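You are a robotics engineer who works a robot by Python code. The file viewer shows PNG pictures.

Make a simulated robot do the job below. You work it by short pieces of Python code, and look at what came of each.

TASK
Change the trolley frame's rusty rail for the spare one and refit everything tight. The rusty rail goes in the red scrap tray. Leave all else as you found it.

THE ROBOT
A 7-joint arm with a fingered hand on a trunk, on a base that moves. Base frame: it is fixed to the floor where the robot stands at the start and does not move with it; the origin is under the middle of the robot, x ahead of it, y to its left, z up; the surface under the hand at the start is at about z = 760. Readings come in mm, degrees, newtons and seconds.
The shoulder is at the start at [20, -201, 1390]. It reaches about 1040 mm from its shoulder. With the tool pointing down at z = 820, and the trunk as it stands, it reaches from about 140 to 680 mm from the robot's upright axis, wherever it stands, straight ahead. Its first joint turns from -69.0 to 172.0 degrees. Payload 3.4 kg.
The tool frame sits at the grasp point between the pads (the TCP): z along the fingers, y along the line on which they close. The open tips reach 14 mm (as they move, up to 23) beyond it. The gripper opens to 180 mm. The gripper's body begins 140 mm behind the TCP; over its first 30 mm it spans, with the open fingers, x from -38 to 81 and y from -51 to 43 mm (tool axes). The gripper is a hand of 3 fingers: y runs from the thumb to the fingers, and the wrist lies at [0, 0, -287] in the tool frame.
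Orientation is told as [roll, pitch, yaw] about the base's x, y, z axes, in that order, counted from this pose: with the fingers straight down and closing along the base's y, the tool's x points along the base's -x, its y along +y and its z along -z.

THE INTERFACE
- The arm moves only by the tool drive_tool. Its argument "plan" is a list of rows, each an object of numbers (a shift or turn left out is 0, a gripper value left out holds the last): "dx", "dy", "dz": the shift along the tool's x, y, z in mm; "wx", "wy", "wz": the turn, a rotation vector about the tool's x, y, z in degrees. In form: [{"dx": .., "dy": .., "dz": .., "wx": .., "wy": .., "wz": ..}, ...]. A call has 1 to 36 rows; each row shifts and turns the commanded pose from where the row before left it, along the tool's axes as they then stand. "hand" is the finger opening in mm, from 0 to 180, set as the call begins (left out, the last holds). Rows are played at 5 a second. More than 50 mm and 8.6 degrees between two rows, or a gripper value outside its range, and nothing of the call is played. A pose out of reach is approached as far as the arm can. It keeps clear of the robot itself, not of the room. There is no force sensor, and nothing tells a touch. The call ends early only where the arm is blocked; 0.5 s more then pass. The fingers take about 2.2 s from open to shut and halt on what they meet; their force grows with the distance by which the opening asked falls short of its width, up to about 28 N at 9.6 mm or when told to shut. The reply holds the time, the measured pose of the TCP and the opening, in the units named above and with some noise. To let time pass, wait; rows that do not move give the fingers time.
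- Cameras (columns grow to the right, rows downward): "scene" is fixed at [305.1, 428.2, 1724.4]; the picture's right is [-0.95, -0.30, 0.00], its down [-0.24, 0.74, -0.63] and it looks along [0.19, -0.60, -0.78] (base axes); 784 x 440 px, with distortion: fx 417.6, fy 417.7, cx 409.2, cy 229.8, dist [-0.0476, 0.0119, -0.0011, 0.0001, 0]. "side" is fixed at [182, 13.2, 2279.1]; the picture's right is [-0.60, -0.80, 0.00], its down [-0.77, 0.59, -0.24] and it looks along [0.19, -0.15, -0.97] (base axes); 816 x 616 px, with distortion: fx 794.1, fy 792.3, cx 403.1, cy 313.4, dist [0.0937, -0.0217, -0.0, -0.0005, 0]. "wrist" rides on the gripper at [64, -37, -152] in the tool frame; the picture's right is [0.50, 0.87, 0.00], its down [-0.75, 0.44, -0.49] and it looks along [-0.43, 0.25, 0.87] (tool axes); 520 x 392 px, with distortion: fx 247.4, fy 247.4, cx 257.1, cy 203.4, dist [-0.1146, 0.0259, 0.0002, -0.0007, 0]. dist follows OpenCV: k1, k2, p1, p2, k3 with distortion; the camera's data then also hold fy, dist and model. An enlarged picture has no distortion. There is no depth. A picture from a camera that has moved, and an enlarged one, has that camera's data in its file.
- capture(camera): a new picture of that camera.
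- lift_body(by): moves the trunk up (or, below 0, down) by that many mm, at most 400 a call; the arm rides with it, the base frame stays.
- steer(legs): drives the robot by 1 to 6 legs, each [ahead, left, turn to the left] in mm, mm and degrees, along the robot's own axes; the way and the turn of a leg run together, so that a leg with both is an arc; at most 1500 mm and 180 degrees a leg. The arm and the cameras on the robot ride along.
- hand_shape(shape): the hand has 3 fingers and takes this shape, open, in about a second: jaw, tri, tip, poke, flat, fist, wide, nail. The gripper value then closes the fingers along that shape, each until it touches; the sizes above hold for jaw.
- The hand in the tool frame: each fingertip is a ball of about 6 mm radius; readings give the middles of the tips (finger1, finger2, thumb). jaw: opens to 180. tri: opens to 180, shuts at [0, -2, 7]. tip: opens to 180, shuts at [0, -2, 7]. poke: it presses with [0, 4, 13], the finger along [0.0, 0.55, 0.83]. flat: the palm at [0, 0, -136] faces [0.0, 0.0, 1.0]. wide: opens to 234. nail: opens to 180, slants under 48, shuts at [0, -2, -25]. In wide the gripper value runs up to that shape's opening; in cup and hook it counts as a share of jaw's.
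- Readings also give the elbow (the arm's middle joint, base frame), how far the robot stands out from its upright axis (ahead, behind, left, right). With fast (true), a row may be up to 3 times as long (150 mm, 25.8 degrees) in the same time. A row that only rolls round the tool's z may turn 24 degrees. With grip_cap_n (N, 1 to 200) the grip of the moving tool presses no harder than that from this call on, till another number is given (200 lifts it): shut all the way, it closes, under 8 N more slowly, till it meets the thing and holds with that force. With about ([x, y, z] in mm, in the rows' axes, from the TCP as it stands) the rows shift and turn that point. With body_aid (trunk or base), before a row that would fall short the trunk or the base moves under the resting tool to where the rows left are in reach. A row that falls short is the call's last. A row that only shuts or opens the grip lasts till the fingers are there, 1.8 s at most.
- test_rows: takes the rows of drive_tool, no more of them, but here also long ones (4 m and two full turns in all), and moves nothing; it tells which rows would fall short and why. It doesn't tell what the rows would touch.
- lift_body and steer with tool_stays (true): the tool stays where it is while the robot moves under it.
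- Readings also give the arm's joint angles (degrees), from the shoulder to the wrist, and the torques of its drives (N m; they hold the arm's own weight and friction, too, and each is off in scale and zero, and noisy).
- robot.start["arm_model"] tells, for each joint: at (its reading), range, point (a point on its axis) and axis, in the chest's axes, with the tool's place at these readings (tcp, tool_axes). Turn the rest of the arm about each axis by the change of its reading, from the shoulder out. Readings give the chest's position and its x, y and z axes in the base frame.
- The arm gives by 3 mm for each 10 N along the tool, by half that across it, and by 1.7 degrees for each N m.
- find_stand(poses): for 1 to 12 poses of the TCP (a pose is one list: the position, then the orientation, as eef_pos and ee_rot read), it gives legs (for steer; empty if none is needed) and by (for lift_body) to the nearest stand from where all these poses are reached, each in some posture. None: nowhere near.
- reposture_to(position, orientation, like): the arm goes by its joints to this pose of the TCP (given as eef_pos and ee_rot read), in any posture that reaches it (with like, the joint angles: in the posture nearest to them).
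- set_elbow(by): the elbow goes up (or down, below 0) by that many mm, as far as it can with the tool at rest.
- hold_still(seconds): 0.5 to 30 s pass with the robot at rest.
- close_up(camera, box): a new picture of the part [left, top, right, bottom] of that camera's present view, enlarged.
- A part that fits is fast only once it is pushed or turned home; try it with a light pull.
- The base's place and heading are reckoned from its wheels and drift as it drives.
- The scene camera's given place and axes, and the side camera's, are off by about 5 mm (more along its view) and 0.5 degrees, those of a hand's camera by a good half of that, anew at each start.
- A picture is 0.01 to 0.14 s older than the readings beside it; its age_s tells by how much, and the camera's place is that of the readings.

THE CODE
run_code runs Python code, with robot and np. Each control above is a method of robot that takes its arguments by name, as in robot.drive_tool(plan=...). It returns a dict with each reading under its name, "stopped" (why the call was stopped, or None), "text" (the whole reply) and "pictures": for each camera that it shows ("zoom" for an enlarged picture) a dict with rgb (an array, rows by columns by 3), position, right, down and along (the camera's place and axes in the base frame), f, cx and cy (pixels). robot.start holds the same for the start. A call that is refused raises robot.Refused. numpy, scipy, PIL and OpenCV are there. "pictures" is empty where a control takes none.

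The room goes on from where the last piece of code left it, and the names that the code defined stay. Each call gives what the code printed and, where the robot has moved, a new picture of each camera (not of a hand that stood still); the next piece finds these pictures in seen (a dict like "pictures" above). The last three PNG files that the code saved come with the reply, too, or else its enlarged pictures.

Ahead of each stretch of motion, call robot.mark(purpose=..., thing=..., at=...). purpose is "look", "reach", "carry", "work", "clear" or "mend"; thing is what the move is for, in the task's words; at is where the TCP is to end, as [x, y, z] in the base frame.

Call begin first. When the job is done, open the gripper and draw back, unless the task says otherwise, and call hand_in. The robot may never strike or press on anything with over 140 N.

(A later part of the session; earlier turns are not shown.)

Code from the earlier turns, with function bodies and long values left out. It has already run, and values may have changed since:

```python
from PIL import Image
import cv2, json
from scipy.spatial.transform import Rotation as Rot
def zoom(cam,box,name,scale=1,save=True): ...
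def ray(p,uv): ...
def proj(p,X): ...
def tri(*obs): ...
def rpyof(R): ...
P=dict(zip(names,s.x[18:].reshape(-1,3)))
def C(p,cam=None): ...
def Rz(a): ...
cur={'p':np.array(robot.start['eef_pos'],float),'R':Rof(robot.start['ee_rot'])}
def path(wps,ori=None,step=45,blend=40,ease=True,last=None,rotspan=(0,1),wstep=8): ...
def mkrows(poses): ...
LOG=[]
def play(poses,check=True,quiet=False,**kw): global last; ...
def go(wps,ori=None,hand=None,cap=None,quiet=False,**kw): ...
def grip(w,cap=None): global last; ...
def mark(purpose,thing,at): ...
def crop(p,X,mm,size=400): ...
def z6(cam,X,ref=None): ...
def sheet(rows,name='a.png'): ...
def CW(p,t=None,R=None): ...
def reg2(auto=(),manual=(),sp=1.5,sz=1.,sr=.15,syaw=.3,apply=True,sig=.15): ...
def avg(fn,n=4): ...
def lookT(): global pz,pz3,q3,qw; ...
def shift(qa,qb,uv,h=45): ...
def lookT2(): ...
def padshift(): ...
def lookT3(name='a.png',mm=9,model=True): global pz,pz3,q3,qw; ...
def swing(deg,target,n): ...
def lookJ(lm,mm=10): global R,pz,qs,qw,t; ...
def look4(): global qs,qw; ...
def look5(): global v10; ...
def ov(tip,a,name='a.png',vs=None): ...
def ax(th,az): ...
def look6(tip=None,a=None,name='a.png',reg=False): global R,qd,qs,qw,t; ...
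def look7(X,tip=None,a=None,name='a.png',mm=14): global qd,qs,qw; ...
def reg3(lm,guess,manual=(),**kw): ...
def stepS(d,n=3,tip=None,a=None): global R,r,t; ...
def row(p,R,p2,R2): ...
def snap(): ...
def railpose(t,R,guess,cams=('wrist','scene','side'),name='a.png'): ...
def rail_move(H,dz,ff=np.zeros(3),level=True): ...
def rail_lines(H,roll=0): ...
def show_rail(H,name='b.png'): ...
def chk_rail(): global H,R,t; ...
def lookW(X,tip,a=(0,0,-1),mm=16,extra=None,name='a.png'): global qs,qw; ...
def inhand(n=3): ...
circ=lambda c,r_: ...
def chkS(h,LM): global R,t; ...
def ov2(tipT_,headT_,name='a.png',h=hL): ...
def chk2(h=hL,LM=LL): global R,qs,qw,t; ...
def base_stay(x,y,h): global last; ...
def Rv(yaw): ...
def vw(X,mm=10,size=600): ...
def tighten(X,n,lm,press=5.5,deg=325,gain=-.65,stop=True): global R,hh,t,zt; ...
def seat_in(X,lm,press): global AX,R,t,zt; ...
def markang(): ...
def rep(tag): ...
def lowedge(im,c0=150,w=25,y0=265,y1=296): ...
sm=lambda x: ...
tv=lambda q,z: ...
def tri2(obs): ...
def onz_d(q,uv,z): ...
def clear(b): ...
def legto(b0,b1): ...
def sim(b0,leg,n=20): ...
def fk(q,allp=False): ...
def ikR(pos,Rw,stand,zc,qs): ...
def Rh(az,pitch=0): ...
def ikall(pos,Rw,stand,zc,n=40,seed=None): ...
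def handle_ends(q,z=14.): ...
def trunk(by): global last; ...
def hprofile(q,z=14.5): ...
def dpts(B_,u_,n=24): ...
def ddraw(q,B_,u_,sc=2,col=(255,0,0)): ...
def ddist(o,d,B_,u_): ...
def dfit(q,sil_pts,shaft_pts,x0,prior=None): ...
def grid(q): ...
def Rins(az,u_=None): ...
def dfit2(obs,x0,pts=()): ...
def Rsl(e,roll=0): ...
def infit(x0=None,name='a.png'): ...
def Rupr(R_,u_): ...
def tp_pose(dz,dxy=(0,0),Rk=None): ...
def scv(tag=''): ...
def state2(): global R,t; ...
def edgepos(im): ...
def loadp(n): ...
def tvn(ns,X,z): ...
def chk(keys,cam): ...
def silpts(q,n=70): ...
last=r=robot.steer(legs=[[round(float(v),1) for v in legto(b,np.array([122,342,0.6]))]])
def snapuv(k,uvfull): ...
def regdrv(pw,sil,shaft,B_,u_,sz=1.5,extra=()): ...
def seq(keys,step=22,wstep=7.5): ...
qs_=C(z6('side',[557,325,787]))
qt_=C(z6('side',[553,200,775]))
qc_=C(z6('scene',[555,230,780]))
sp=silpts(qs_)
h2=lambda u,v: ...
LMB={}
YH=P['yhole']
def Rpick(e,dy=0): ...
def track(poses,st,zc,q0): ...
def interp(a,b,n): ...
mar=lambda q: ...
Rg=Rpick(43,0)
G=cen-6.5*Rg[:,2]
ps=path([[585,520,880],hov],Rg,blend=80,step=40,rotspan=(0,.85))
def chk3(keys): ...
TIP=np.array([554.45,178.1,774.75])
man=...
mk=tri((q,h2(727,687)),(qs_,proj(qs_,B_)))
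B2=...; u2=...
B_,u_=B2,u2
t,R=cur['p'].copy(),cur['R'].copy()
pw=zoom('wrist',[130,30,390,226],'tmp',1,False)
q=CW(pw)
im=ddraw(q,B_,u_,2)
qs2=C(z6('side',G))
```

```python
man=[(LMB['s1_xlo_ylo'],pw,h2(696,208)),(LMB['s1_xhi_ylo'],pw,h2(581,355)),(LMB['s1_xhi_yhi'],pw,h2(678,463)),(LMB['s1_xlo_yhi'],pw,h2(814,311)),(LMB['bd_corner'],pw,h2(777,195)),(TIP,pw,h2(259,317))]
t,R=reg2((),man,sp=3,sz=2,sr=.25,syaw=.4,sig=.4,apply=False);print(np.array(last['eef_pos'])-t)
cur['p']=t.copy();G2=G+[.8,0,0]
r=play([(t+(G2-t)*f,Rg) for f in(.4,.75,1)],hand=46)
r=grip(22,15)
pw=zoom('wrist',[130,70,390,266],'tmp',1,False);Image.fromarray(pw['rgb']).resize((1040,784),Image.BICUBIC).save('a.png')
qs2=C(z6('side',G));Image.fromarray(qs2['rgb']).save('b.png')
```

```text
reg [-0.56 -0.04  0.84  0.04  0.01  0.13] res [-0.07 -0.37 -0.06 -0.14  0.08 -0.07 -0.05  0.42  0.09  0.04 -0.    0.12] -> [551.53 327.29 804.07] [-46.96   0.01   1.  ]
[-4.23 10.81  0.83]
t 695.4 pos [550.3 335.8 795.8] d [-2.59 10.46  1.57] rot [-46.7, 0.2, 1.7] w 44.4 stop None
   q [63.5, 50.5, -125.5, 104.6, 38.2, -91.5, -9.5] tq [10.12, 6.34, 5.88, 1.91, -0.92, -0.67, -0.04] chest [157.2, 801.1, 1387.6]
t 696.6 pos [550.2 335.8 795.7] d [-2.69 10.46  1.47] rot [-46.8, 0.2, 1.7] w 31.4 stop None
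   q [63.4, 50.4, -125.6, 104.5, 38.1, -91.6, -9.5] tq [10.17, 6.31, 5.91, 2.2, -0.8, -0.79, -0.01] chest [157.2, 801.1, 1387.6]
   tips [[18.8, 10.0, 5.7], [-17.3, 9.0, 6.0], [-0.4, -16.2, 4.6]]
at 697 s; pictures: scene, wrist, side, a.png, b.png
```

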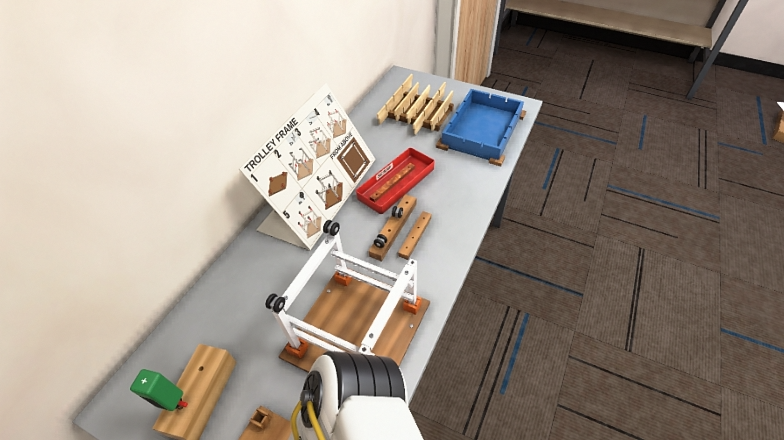

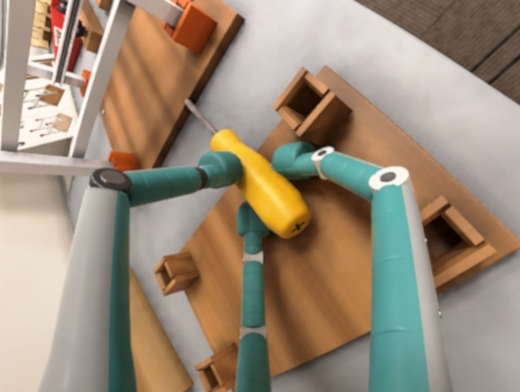

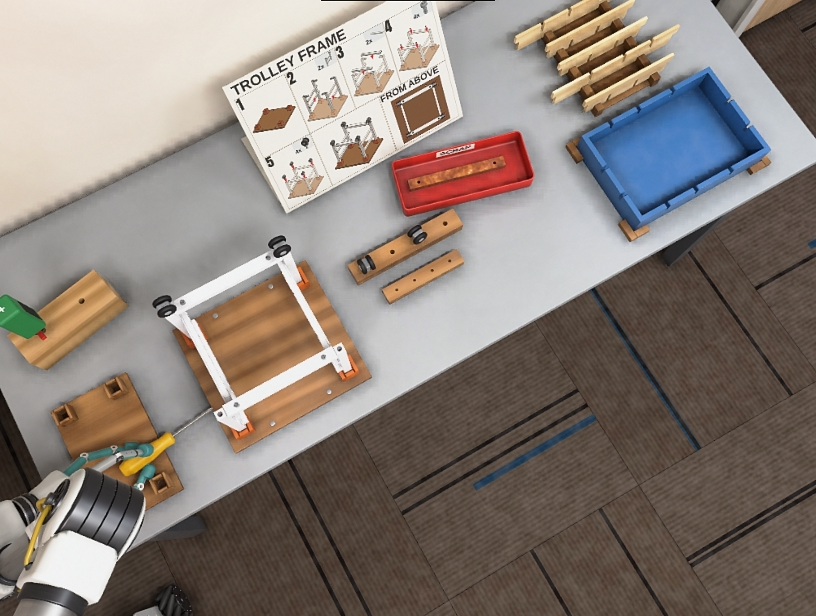

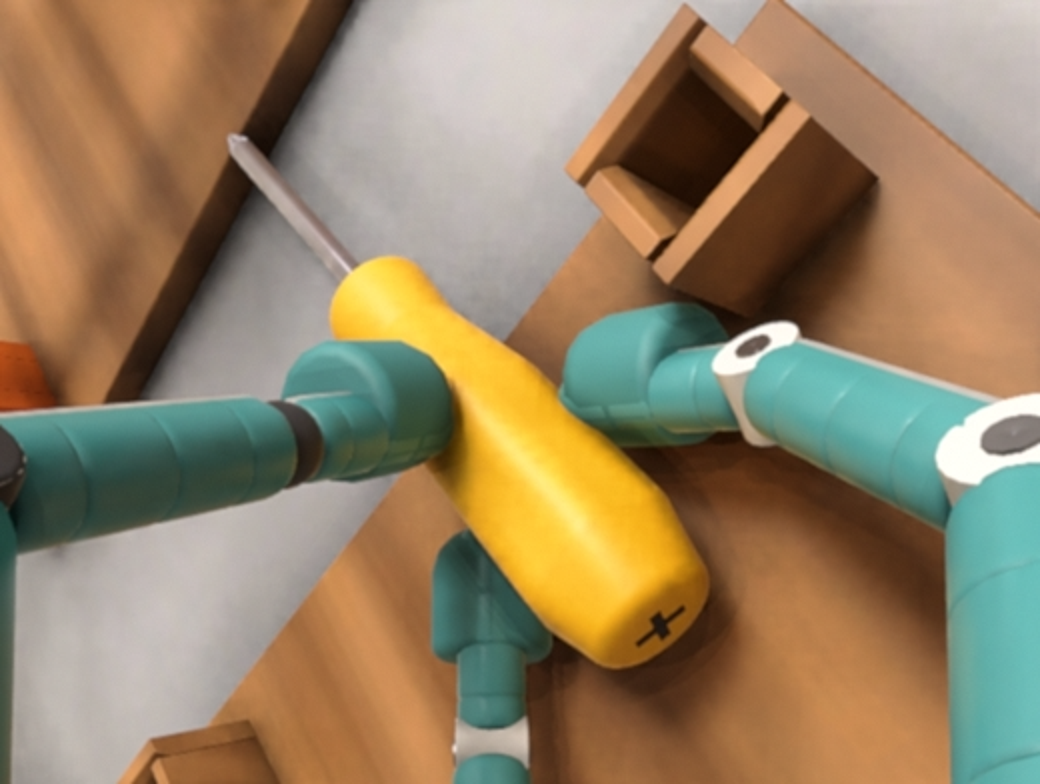

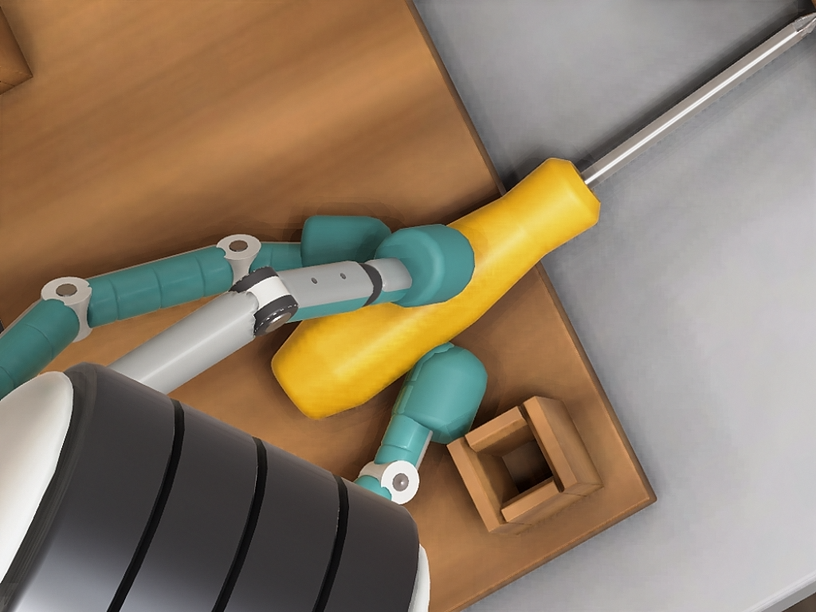

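```python
for l in LOG:
    if l['time']>560 and l['time']<690 : print(l['time'],np.round(l['eef_pos']).tolist(),np.round(l['ee_rot']).tolist(),l['gripper_width'],l['fingertips'])
```

```text
561.1 [490.0, 116.0, 1127.0] [-0.0, 0.0, 15.0] 23.1 [[26.1, -3.1, 7.4], [1.7, 16.7, 3.2], [0.1, -12.0, 5.4]]
562.6 [492.0, 116.0, 1122.0] [-0.0, 0.0, 15.0] 24.4 [[24.9, -0.8, 7.5], [-2.2, 16.9, 4.1], [-0.2, -13.8, 5.4]]
564.1 [490.0, 124.0, 1119.0] [-0.0, 0.0, 15.0] 25.6 [[26.9, 0.2, 6.3], [-3.5, 17.3, 4.7], [0.1, -14.5, 6.4]]
574.8 [-50.0, 480.0, 1119.0] [-0.0, 0.0, 56.0] 35.1 [[19.5, 12.2, 7.5], [-19.9, 11.8, 7.1], [-0.6, -23.5, 7.0]]
581.2 [123.0, 246.0, 642.0] [1.0, -0.0, -166.0] 64.7 [[33.7, 18.5, 7.4], [-33.1, 18.8, 7.7], [-0.3, -38.5, 6.7]]
586.7 [122.0, 248.0, 244.0] [1.0, -0.0, -166.0] 64.7 [[33.7, 18.5, 7.4], [-33.1, 18.8, 7.7], [-0.3, -38.5, 6.7]]
588.5 [122.0, 248.0, 159.0] [0.0, -0.0, -166.0] 64.7 [[33.7, 18.5, 7.4], [-33.1, 18.8, 7.7], [-0.3, -38.5, 6.7]]
590.0 [123.0, 241.0, 59.0] [0.0, -0.0, -166.0] 64.7 [[33.7, 18.5, 7.4], [-33.1, 18.8, 7.7], [-0.3, -38.5, 6.7]]
591.9 [127.0, 237.0, 24.0] [0.0, -0.0, -166.0] 58.6 [[29.5, 18.1, 6.9], [-29.9, 18.1, 7.6], [0.1, -36.0, 7.0]]
592.6 [126.0, 238.0, 19.0] [0.0, -0.0, -166.0] 58.6 [[29.5, 18.1, 6.9], [-29.9, 18.1, 7.6], [0.1, -36.0, 7.0]]
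597.2 [143.0, 249.0, 25.0] [0.0, -0.0, -136.0] 70.2 [[36.1, 19.9, 7.7], [-35.5, 20.9, 6.1], [0.2, -41.9, 7.3]]
597.8 [143.0, 249.0, 25.0] [0.0, -0.0, -136.0] 70.2 [[36.1, 19.9, 7.7], [-35.5, 20.9, 6.1], [0.2, -41.9, 7.3]]
601.1 [143.0, 248.0, 68.0] [0.0, -0.0, -136.0] 34.2 [[13.9, 7.8, 6.0], [-17.0, 10.1, 6.1], [-0.1, -18.6, 5.0]]
603.3 [131.0, 246.0, 102.0] [0.0, -0.0, -136.0] 33.8 [[14.2, 9.0, 5.2], [-18.0, 8.8, 6.4], [-0.1, -18.6, 5.0]]
609.1 [131.0, 246.0, 502.0] [0.0, 0.0, -136.0] 32.2 [[14.7, 8.3, 5.1], [-18.0, 8.8, 6.4], [0.1, -19.4, 5.8]]
610.8 [132.0, 246.0, 588.0] [0.0, 0.0, -136.0] 33.2 [[15.4, 8.2, 5.5], [-18.0, 8.8, 6.4], [0.4, -19.4, 4.7]]
614.6 [355.0, 142.0, 1076.0] [64.0, 52.0, -78.0] 33.1 [[15.4, 8.2, 5.5], [-18.0, 8.8, 6.4], [0.4, -19.4, 4.7]]
618.7 [579.0, -382.0, 1078.0] [64.0, 52.0, -118.0] 27.7 [[18.7, 10.0, 6.7], [-18.6, 10.2, 7.6], [0.7, -21.1, 8.0]]
624.5 [442.0, -168.0, 854.0] [-50.0, -0.0, -113.0] 54.9 [[28.9, 16.7, 7.4], [-29.7, 16.6, 7.6], [-0.4, -35.0, 8.0]]
625.9 [446.0, -168.0, 794.0] [-51.0, -1.0, -113.0] 54.9 [[28.9, 16.7, 7.4], [-29.7, 16.6, 7.6], [-0.4, -35.0, 8.0]]
626.9 [447.0, -168.0, 785.0] [-51.0, -1.0, -113.0] 50.1 [[27.7, 14.8, 7.2], [-27.0, 15.0, 6.2], [0.5, -31.3, 6.9]]
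629.5 [448.0, -168.0, 802.0] [-51.0, -0.0, -113.0] 30.6 [[17.7, 7.9, 6.1], [-17.5, 8.2, 6.6], [-0.2, -15.0, 4.3]]
635.5 [600.0, -264.0, 959.0] [26.0, 0.0, -112.0] 30.1 [[17.1, 9.4, 6.1], [-16.3, 9.0, 6.4], [-0.7, -14.5, 5.1]]
636.8 [594.0, -260.0, 944.0] [25.0, -0.0, -113.0] 30.2 [[17.1, 9.4, 6.1], [-16.3, 9.0, 6.4], [-0.7, -14.5, 5.1]]
638.5 [592.0, -260.0, 923.0] [25.0, -0.0, -112.0] 30.1 [[17.1, 9.4, 6.1], [-16.3, 9.0, 6.4], [-0.7, -14.5, 5.1]]
640.5 [597.0, -262.0, 927.0] [-2.0, -0.0, -112.0] 30.2 [[17.6, 9.3, 4.6], [-16.7, 9.1, 6.3], [-0.7, -14.5, 5.1]]
641.5 [600.0, -262.0, 924.0] [-1.0, -0.0, -113.0] 32.9 [[17.9, 10.2, 6.5], [-18.2, 9.6, 6.2], [0.0, -16.4, 5.3]]
643.8 [602.0, -262.0, 957.0] [-1.0, -0.0, -113.0] 29.5 [[15.7, 9.4, 6.3], [-16.5, 9.5, 6.2], [-0.4, -12.7, 3.7]]
648.0 [490.0, 132.0, 1141.0] [3.0, 2.0, -26.0] 29.6 [[15.2, 9.1, 4.8], [-16.5, 9.5, 6.2], [-0.4, -12.7, 3.7]]
649.4 [487.0, 133.0, 1130.0] [3.0, 0.0, -26.0] 29.3 [[15.2, 9.1, 4.8], [-15.6, 8.3, 5.9], [0.5, -13.5, 3.8]]
650.6 [485.0, 131.0, 1128.0] [3.0, 0.0, -26.0] 29.3 [[16.2, 8.1, 4.2], [-15.6, 8.3, 5.9], [0.5, -13.5, 3.8]]
652.6 [485.0, 133.0, 1127.0] [4.0, 0.0, -48.0] 30.2 [[15.7, 9.1, 4.9], [-16.0, 9.6, 4.7], [0.4, -13.1, 3.2]]
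654.0 [484.0, 133.0, 1127.0] [4.0, 0.0, -64.0] 30.2 [[15.7, 9.1, 4.9], [-16.0, 9.6, 4.7], [0.4, -13.1, 3.2]]
657.1 [484.0, 139.0, 1127.0] [3.0, 1.0, -152.0] 30.7 [[15.7, 9.1, 4.9], [-15.0, 9.0, 4.7], [0.4, -13.1, 3.2]]
662.1 [600.0, 200.0, 1189.0] [3.0, 0.0, -27.0] 30.1 [[15.7, 9.1, 4.9], [-14.7, 8.9, 6.5], [0.4, -13.1, 3.2]]
664.3 [483.0, 131.0, 1140.0] [3.0, 0.0, -26.0] 30.1 [[15.7, 9.1, 4.9], [-15.0, 9.2, 5.4], [0.4, -13.1, 3.2]]
665.5 [486.0, 130.0, 1127.0] [4.0, 1.0, -26.0] 30.4 [[15.7, 9.1, 4.9], [-15.0, 9.2, 5.4], [0.4, -13.1, 3.2]]
666.9 [487.0, 131.0, 1126.0] [5.0, 0.0, -26.0] 30.9 [[15.4, 10.0, 4.8], [-16.1, 10.2, 4.3], [-0.6, -11.7, 3.1]]
669.4 [485.0, 134.0, 1112.0] [4.0, 1.0, -76.0] 3.1 [[6.4, 1.5, 5.9], [-5.5, 4.6, 5.6], [0.0, -5.6, 5.8]]
673.1 [574.0, 479.0, 1112.0] [4.0, 1.0, -76.0] 19.6 [[14.0, 8.1, 8.2], [-15.5, 7.6, 6.6], [-0.6, -17.6, 7.9]]
676.1 [626.0, 256.0, 839.0] [-0.0, 0.0, -106.0] 51.1 [[26.6, 16.3, 7.0], [-26.9, 16.3, 7.4], [0.4, -31.9, 6.9]]
677.6 [624.0, 261.0, 786.0] [-0.0, 0.0, -106.0] 51.1 [[26.6, 16.3, 7.0], [-26.9, 16.3, 7.4], [0.4, -31.9, 6.9]]
680.8 [630.0, 269.0, 818.0] [-0.0, 0.0, -107.0] 31.1 [[13.0, 9.2, 4.4], [-16.4, 9.3, 6.3], [-0.1, -20.4, 6.0]]
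686.7 [595.0, 255.0, 841.0] [0.0, 0.0, 13.0] 29.4 [[17.0, 10.4, 7.1], [-18.2, 9.9, 6.9], [0.2, -20.9, 6.7]]
at 697 s; pictures: none, as the robot has not moved
```

```python
mark('carry','the yellow screwdriver back to its stand',YH+[0,0,80])
p0=cur['p'].copy()
r=play([(p0+[z*.15,z*.2,z],Rg) for z in(2,5,9,14,20,26,31,35,37)]);print(r['fingertips'])
pw=zoom('wrist',[130,70,390,266],'tmp',1,False);Image.fromarray(pw['rgb']).resize((1040,784),Image.BICUBIC).save('a.png')
qs2=C(z6('side',cur['p']+[0,-50,-15]));Image.fromarray(qs2['rgb']).save('b.png')
```

```text
t 699.0 pos [555.9 344.  831. ] d [-2.54 11.26 -0.23] rot [-46.7, 0.2, 1.7] w 29.9 stop None
   q [66.3, 52.5, -123.9, 109.6, 39.5, -95.5, -10.8] tq [10.61, 5.96, 6.54, 2.69, -0.85, -1.11, 0.03] chest [157.3, 801.0, 1387.6]
[[17.5, 9.6, 5.4], [-16.8, 9.5, 6.1], [0.0, -14.2, 5.9]]
at 699 s; pictures: scene, wrist, side, a.png, b.png
```

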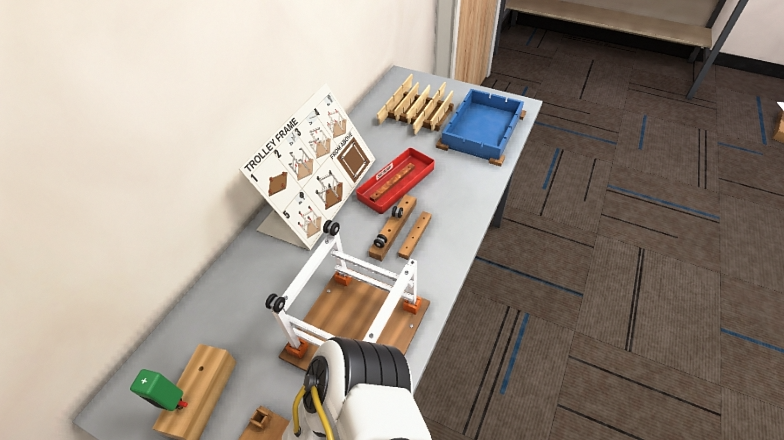

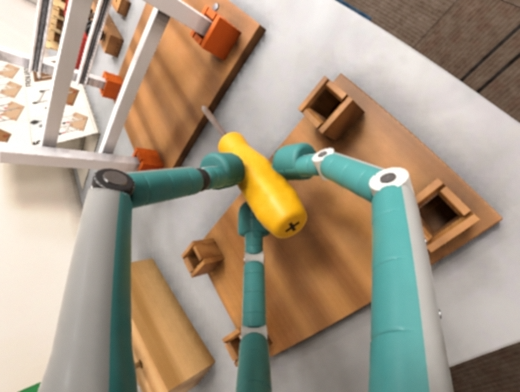

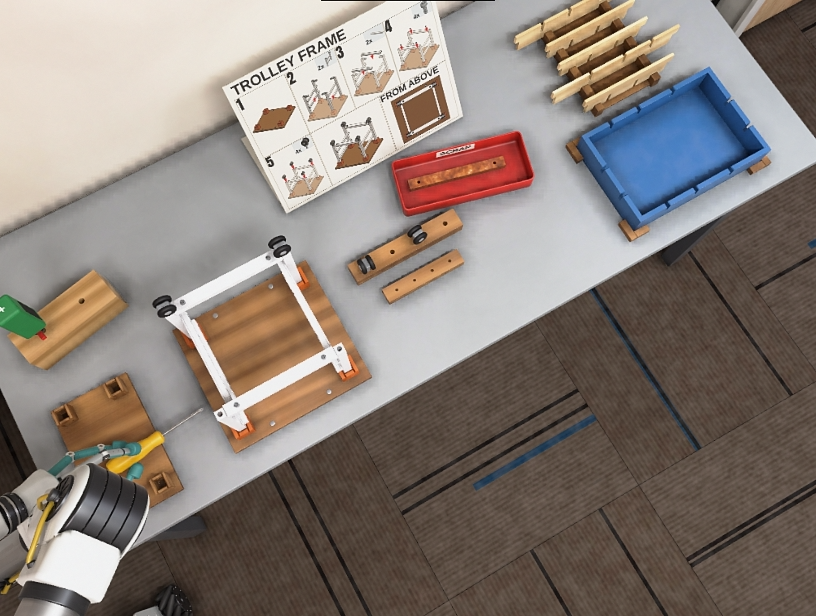

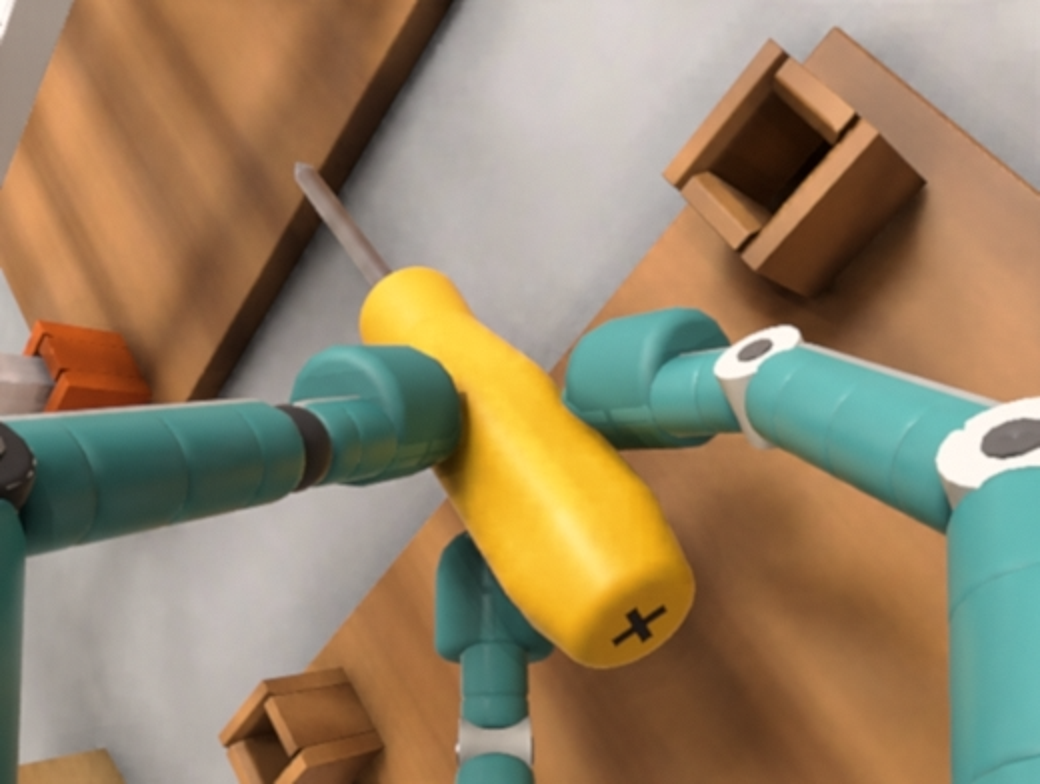

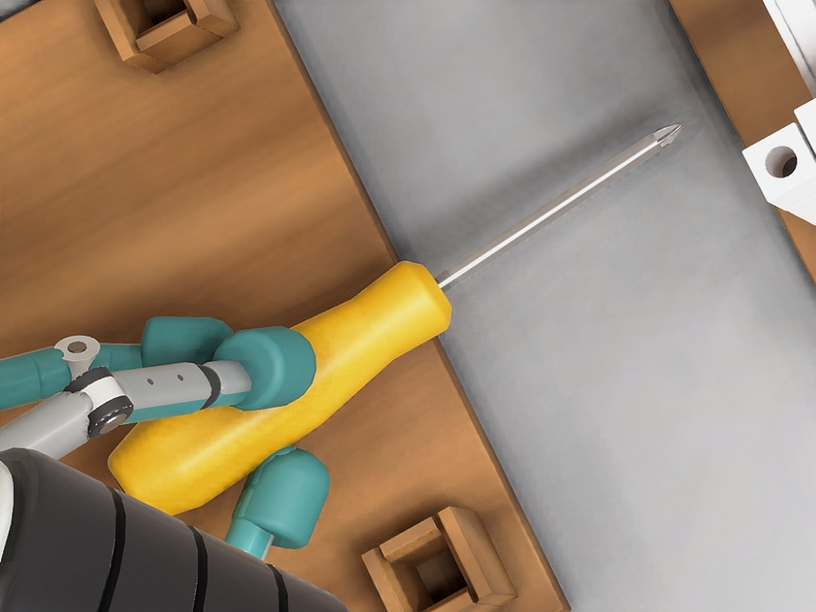

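```python
man=[(LMB['s1_xlo_ylo'],pw,h2(771,39)),(LMB['s1_xhi_ylo'],pw,h2(663,176)),(LMB['s1_xhi_yhi'],pw,h2(752,270)),(LMB['s1_xlo_yhi'],pw,h2(879,132)),(LMB['bd_corner'],pw,h2(836,28))]
t,R=reg2((),man,sp=2,sz=2,sr=.25,syaw=.3,sig=.4,apply=False);q=CW(pw,t,R)
print(tri((qs2,(682,126)),(q,h2(299,163))))
B_,u_,res=dfit2([],np.array([557,374,835,np.radians(-89),np.radians(-15)]),pts=[(qs2,np.array([682,126.]),190),(q,h2(299,163),190),(q,h2(639,625),0),(qs2,np.array([441,286.]),100)]);print(B_,u_,res.round(2))
BT=R.T@(B_-t);uT=R.T@u_;print(BT,uT,np.degrees(np.arccos(uT[2])),BT+190*uT)
sheet([[ddraw(qs2,B_,u_,1),ddraw(q,B_,u_,2)[100:712]]])
# orientation of the mark about the axis
mk=[onz_ for onz_ in ()]
def onplane(q,uv,X,n):
    o,d=ray(q,uv);return o+d*((X-o)@n)/(d@n)
m1=onplane(q,h2(665,607),B_,u_)-onplane(q,h2(613,643),B_,u_);m2=onplane(q,h2(650,638),B_,u_)-onplane(q,h2(629,612),B_,u_)
Ru=Rupr(R,uT);print([round(np.degrees(np.arctan2(*(Ru@R.T@m)[[1,0]])),1) for m in(m1,m2)],np.linalg.norm(m1),np.linalg.norm(m2),rpyof(Ru))
```

```text
reg [ 0.73  0.89 -0.32 -0.05 -0.09 -0.06] res [-0.23  0.02 -0.46 -0.5   0.44 -0.12  0.24  0.41  0.02  0.17] -> [559.17 333.63 830.91] [-47.05  -0.09   0.81]
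(array([559.76, 189.62, 790.24]), [0.33, 0.33])
[560.62 372.19 828.12] [-0.   -0.98 -0.21] [12.87 -6.71  0.39 -0.14 -0.08  0.04 -9.06  1.69]
[ -2.    28.31 -26.3 ] [ 0.02 -0.51  0.86] 30.699528604968645 [  1.17 -68.64 137.07]
[np.float64(148.8), np.float64(62.2)] 10.502444632993141 11.274423781259003 [30.69 -0.95 -0.03]
at 699 s; pictures: a.png
```

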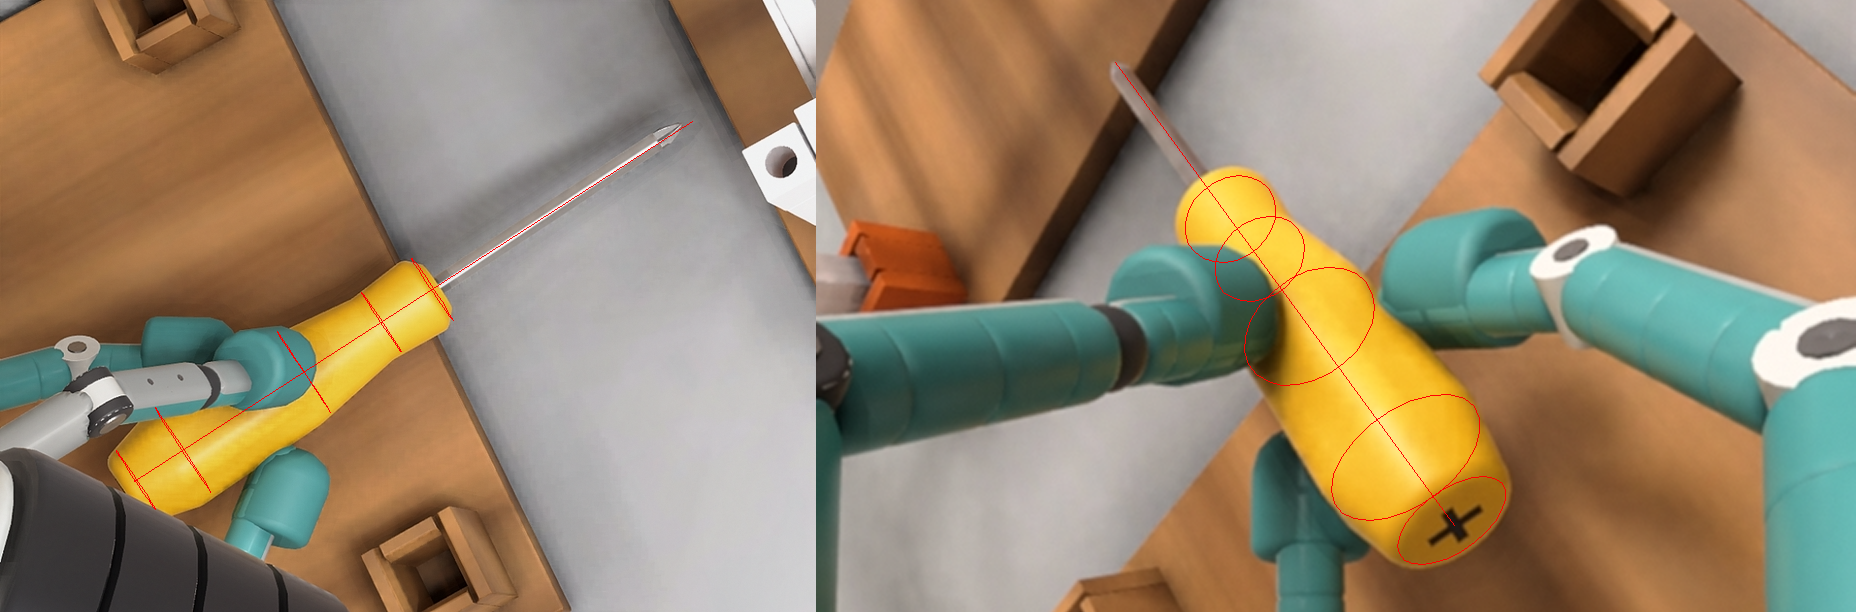

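```python
B_,u_,res=dfit2([],np.array([557,374,835,np.radians(-89),np.radians(-15)]),pts=[(qs2,np.array([682,126.]),190),(q,h2(299,163),190),(q,h2(639,625),0)]);print(B_,u_,res.round(2))
BT=R.T@(B_-t);uT=R.T@u_;print(BT,uT,np.degrees(np.arccos(uT[2])),BT+190*uT)
ga=C(avg(lambda:z6('scene',P['gtop']-[0,0,50]),3));gb=C(avg(lambda:z6('side',P['gtop']-[0,0,50]),3));print(P['gtop'])
ia=ga['rgb'].copy();ib=gb['rgb'].copy()
for im,q_ in((ia,ga),(ib,gb)):
    for z in(870,989):
        cv2.polylines(im,[proj(q_,np.array([[825,312,z],[862,312,z],[862,355,z],[825,355,z]],float)).round().astype(np.int32)],True,(255,0,0),1)
Image.fromarray(ia).resize((1568,886),Image.BICUBIC).save('a.png');Image.fromarray(ib).save('b.png')
```

```text
[557.59 374.45 834.19] [ 0.01 -0.97 -0.23] [ 0.32  0.39 -0.63  0.95 -0.   -0.  ]
[  1.    25.42 -32.12] [ 0.   -0.49  0.87] 29.588205569549718 [  1.37 -68.39 133.1 ]
[843.69 334.6  988.72]
at 699 s; pictures: a.png, b.png
```

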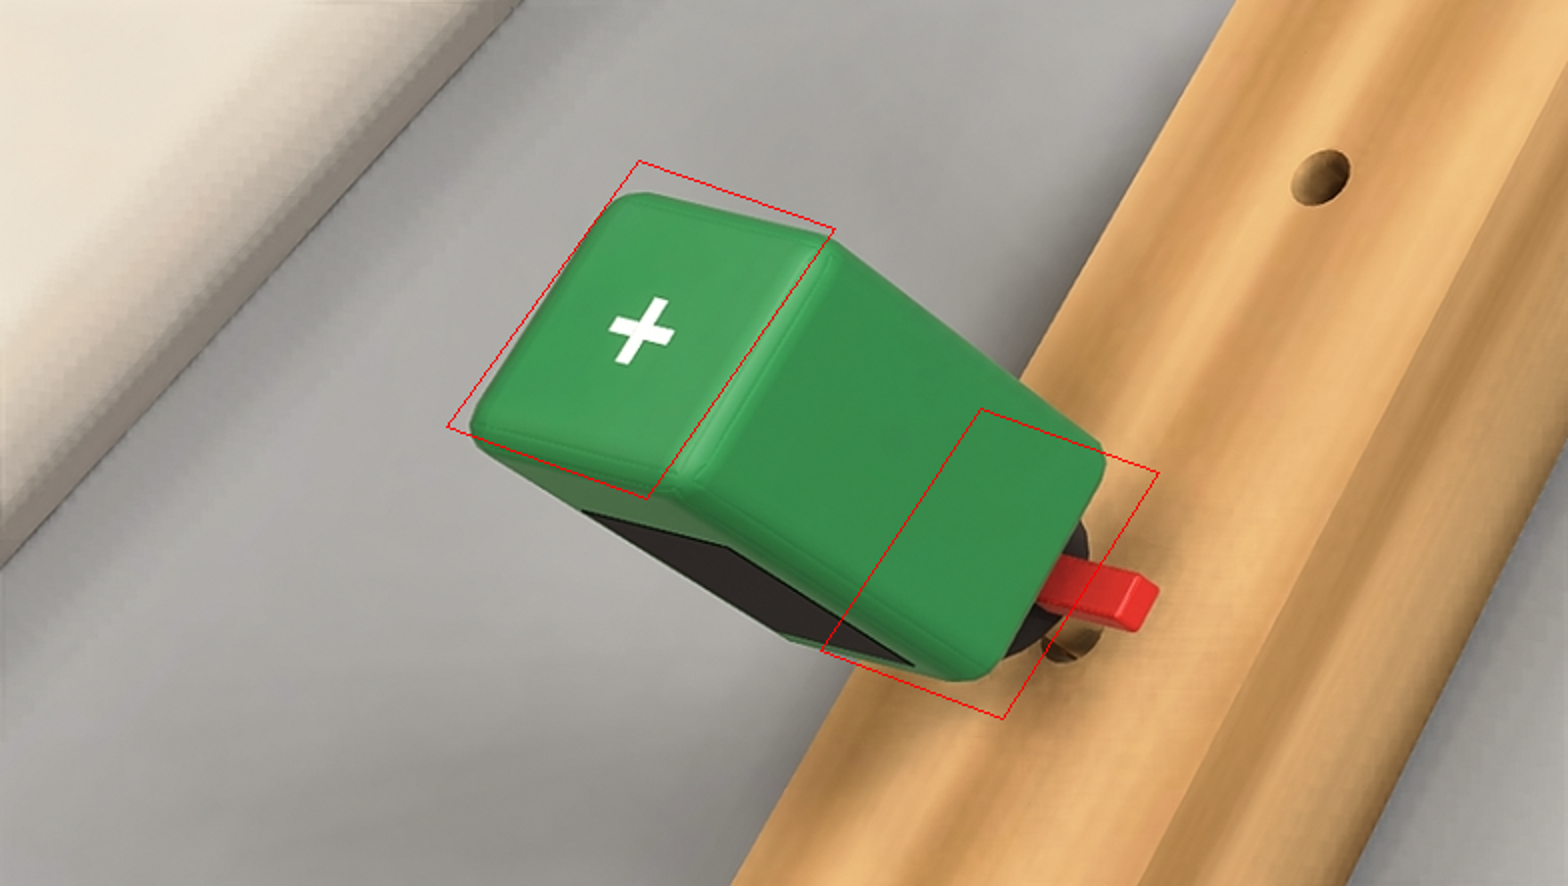

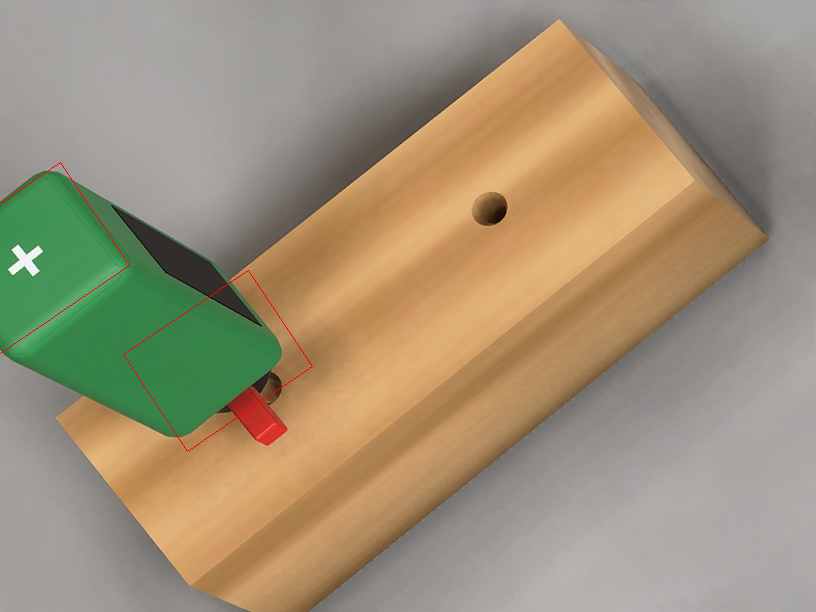

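```python
def handpts(w):
    Rr=6+w/2;d=Rr-6;out=[]
    for a in(30,150,-90):
        e=np.array([np.cos(np.radians(a)),np.sin(np.radians(a)),0]);z=np.array([0,0,1.])
        ch=[(e*Rr+z*6.5,7),(e*(Rr+4)+z*0,11),(e*(29+d*.85)+z*-21,9),(e*(58+d*.55)+z*-67,12),(e*36+z*-165,13)]
        for (p1,r1),(p2,r2) in zip(ch,ch[1:]): out+=[(p1+(p2-p1)*f,r1+(r2-r1)*f) for f in np.linspace(0,1,8)]
    out+=[(np.array([64,-37,-158.]),24),(np.array([0,0,-185.]),55),(np.array([0,0,-230.]),60)]
    return np.array([o[0] for o in out]),np.array([o[1] for o in out])
def boxd(X,lo,hi): return np.linalg.norm(np.maximum(np.maximum(np.array(lo)-X,X-np.array(hi)),0),axis=1)
Ru=Rupr(cur['R'],uT);print(rpyof(Ru))
st=(153,797,0.3)
for yw in(0,-15,-30,-45,-60,-120,-127,-135,-142,-150,-160):
    Ri=Rz(yw)@Ru;T=np.r_[YH[:2],958.5]-Ri@BT;o=[]
    for w in(28,44):
        pts,rad=handpts(w);X=T+pts@Ri.T;dg=boxd(X,[825,313,875],[862,356,989])-rad;dt=boxd(X,[805,328,862],[830,344,885])-rad;o.append((round(dg.min()),int(dg.argmin()),round(dt.min())))
    tr=track(interp((cur['p'],cur['R']),(np.array([660,300,1000.]),Rz(yw*.4)@Ru),6)+interp((np.array([660,300,1000.]),Rz(yw*.4)@Ru),(T+[0,0,80],Ri),6)+[(T,Ri)],st,1387,np.array(last['joint angles']))
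    print(yw,o,T.round(),round(min(mar(x[0]) for x in tr)),round(max(x[1] for x in tr),1),tr[-1][0].round(),tr[-1][2][3].round(),tr[-1][2][5].round())
```

```text
[29.59 -0.11  0.78]
0 [(47, 7, 72), (44, 7, 70)] [853. 244. 918.] 18 96.3 [  68.   39.  -55.   20.   90.  -86. -114.] [ 476.  380. 1291.] [ 764.  169. 1197.]
-15 [(42, 7, 68), (37, 7, 64)] [852. 244. 918.] 18 69.8 [  67.   40.  -51.   20.   90.  -82. -102.] [ 470.  374. 1286.] [ 752.  158. 1188.]
-30 [(35, 17, 64), (31, 14, 60)] [850. 245. 918.] 18 40.3 [ 65.  40. -49.  20.  90. -77. -90.] [ 466.  371. 1281.] [ 744.  152. 1179.]
-45 [(25, 21, 62), (20, 19, 57)] [848. 245. 918.] 18 9.6 [ 66.  41. -55.  20.  96. -70. -77.] [ 464.  369. 1280.] [ 741.  152. 1170.]
-60 [(11, 23, 61), (7, 22, 56)] [847. 247. 918.] 28 0.0 [ 73.  54. -95.  47. 120. -48. -51.] [ 415.  308. 1314.] [ 725.  174. 1168.]
-120 [(0, 23, 52), (2, 23, 48)] [846. 253. 918.] 29 0.0 [  72.   59. -102.   78.   54.  -45.   70.] [ 387.  287. 1314.] [ 722.  322. 1168.]
-127 [(6, 25, 46), (7, 25, 42)] [846. 253. 918.] 29 0.0 [  72.   57. -102.   77.   52.  -50.   78.] [ 396.  294. 1310.] [ 732.  338. 1168.]
-135 [(10, 25, 41), (12, 25, 37)] [847. 254. 918.] 29 0.0 [  72.   55. -102.   76.   52.  -54.   86.] [ 409.  305. 1307.] [ 745.  353. 1168.]
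-142 [(9, 82, 38), (10, 81, 33)] [847. 255. 918.] 29 0.0 [  72.   52. -101.   73.   53.  -58.   92.] [ 421.  316. 1303.] [ 759.  366. 1168.]
-150 [(0, 83, 35), (0, 82, 30)] [848. 255. 918.] 29 0.0 [  72.   49. -101.   70.   54.  -63.   97.] [ 436.  330. 1299.] [ 776.  378. 1168.]
-160 [(-10, 83, 33), (-10, 82, 27)] [849. 256. 918.] 29 0.1 [  72.   45. -100.   64.   56.  -67.  104.] [ 455.  353. 1294.] [ 799.  389. 1168.]
at 699 s; pictures: none, as the robot has not moved
```

```python
cur['p']=t.copy()
Ri=Rz(-137)@Ru;tipT=BT+190*uT;Th=np.r_[YH[:2],YH[2]+22]-Ri@tipT;print(Th)
def carry_rows(wps,R1,R2,n,yw):
    pos=[p_ for p_,_ in path(wps,None,step=1.5,blend=[70,70],ease=False)];pos=np.array([cur['p']]+pos)
    w=np.minimum(1,np.minimum((np.arange(n)+1)/4.,(n-np.arange(n))/5.));f=np.cumsum(w)/w.sum();rv=Rot.from_matrix(R2@R1.T).as_rotvec();sm=lambda x:np.clip(x,0,1)
    return [(pos[int(round(a*(len(pos)-1)))],Rz(yw*sm((a-.12)/.8))@Rot.from_rotvec(rv*sm(a/.62)).as_matrix()@R1) for a in f]
ps=carry_rows([[600,330,985],[740,255,1015],Th],cur['R'],Ru,34,-137)
pts,rad=handpts(30);tr=track(ps,st,1387,np.array(last['joint angles']))
for (p_,R_),x in list(zip(ps,tr))[::2]+[(ps[-1],tr[-1])]:
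    X=p_+pts@R_.T;print(p_.round(),'tip',(p_+R_@tipT).round(),'green',round((boxd(X,[825,313,875],[862,356,989])-rad).min()),'frame',round((boxd(X,[460,-100,775],[705,165,1013])-rad).min()),round(mar(x[0])),round(x[1],1))
rows=mkrows(ps);print(max(np.linalg.norm([w_.get(k,0) for k in('wx','wy','wz')]) for w_ in rows),max(np.linalg.norm([w_.get(k,0) for k in('dx','dy','dz')]) for w_ in rows));print(robot.test_rows(plan=rows)['text'])
```

```text
[ 846.94  254.42 1004.25]
[560. 334. 834.] tip [561. 190. 791.] green 203 frame 140 22 0.0
[564. 333. 850.] tip [565. 194. 794.] green 198 frame 138 25 0.0
[571. 333. 876.] tip [572. 203. 801.] green 190 frame 135 28 0.0
[578. 332. 902.] tip [557. 216. 810.] green 170 frame 123 29 0.0
[585. 331. 928.] tip [547. 235. 820.] green 156 frame 113 30 0.0
[596. 328. 952.] tip [549. 255. 831.] green 147 frame 105 32 0.0
[612. 322. 973.] tip [564. 272. 840.] green 145 frame 100 34 0.0
[632. 312. 988.] tip [591. 284. 847.] green 147 frame 97 35 0.0
[655. 300. 997.] tip [628. 289. 850.] green 141 frame 93 35 0.0
[ 678.  288. 1002.] tip [670. 287. 852.] green 128 frame 78 33 0.0
[ 702.  276. 1006.] tip [709. 278. 857.] green 105 frame 68 33 0.0
[ 727.  267. 1009.] tip [734. 267. 860.] green 81 frame 63 35 0.0
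[ 753.  259. 1011.] tip [759. 258. 862.] green 60 frame 67 39 0.0
[ 780.  255. 1011.] tip [786. 253. 861.] green 47 frame 76 44 0.0
[ 807.  255. 1008.] tip [812. 251. 859.] green 45 frame 91 46 0.0
[ 831.  255. 1006.] tip [836. 251. 856.] green 29 frame 106 46 0.0
[ 844.  254. 1005.] tip [849. 251. 855.] green 22 frame 115 46 0.0
[ 847.  254. 1004.] tip [852. 251. 855.] green 21 frame 117 46 0.0
6.9225907000197555 13.489960007353618
every row is in reach
fingertips at the last pose, as now bent (base frame): [[866.0, 271.0, 1004.0], [841.0, 247.0, 1004.0], [838.0, 274.0, 993.0]]
at 699 s; pictures: scene, wrist, side
```

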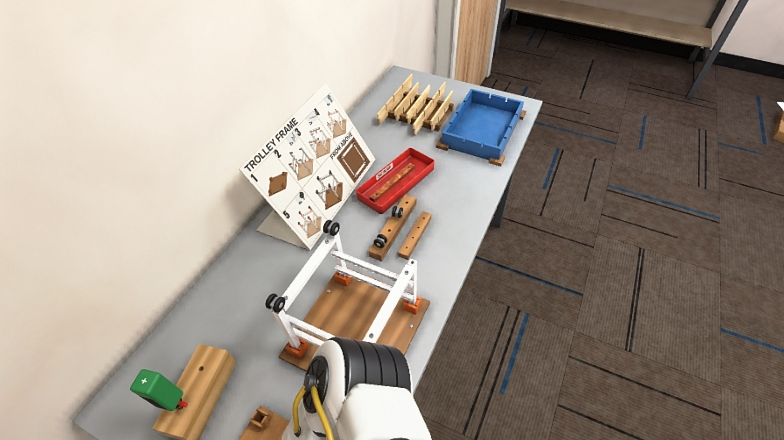

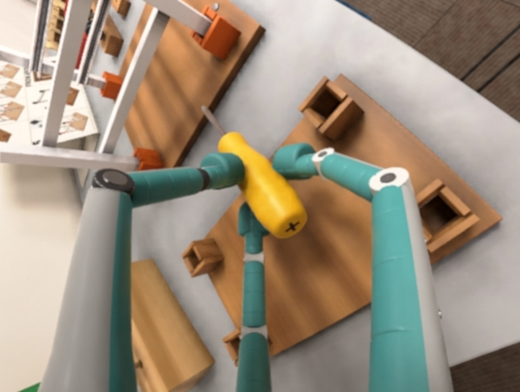

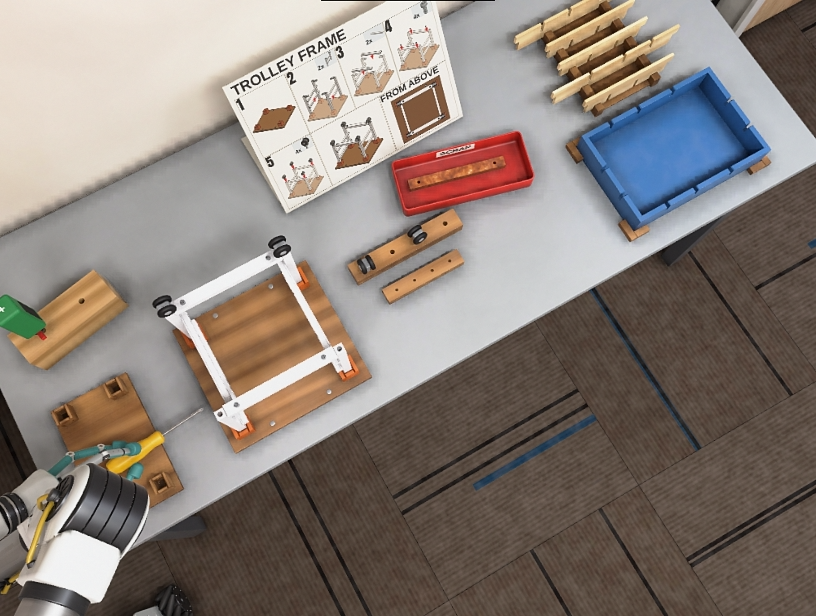

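```python
r=play(ps);print(r['fingertips'])
t,R=cur['p'].copy(),cur['R'].copy()
pw=zoom('wrist',[130,70,390,266],'tmp',1,False);q=CW(pw);im=ddraw(q,t+R@BT,R@uT,2)
for k in ['gtop','blkc','blkc2','blkc3','yhole']:
    c=proj(q,P[k])*2;print(k,P[k],c.round());cv2.drawMarker(im,tuple(int(round(v)) for v in c),(255,0,0),cv2.MARKER_CROSS,9,1)
Image.fromarray(im).save('a.png')
sheet([[crop(C(z6(cam,YH+[0,0,30])),YH+[0,0,30],60,700)['rgb'] for cam in('scene','side')]],'b.png')
```

```text
t 706.4 pos [ 843.1  268.1 1004.8] d [-3.84 13.68  0.55] rot [29.5, -0.1, -135.6] w 28.7 stop None
   q [79.7, 59.5, -100.1, 85.6, 54.3, -65.4, 85.4] tq [15.01, 3.47, 10.39, -0.79, -1.6, 0.07, -0.01] chest [158.4, 799.9, 1391.1]
[[17.5, 9.6, 5.4], [-16.4, 9.2, 6.2], [-1.1, -14.6, 4.7]]
gtop [843.69 334.6  988.72] [295. -17.]
blkc [890.9  201.19 832.79] [433. 227.]
blkc2 [821.68 195.79 832.81] [257. 322.]
blkc3 [875.07 390.42 832.77] [ 109. -595.]
yhole [852.04 250.66 832.73] [277. 136.]
at 706 s; pictures: scene, wrist, side, a.png, b.png
```

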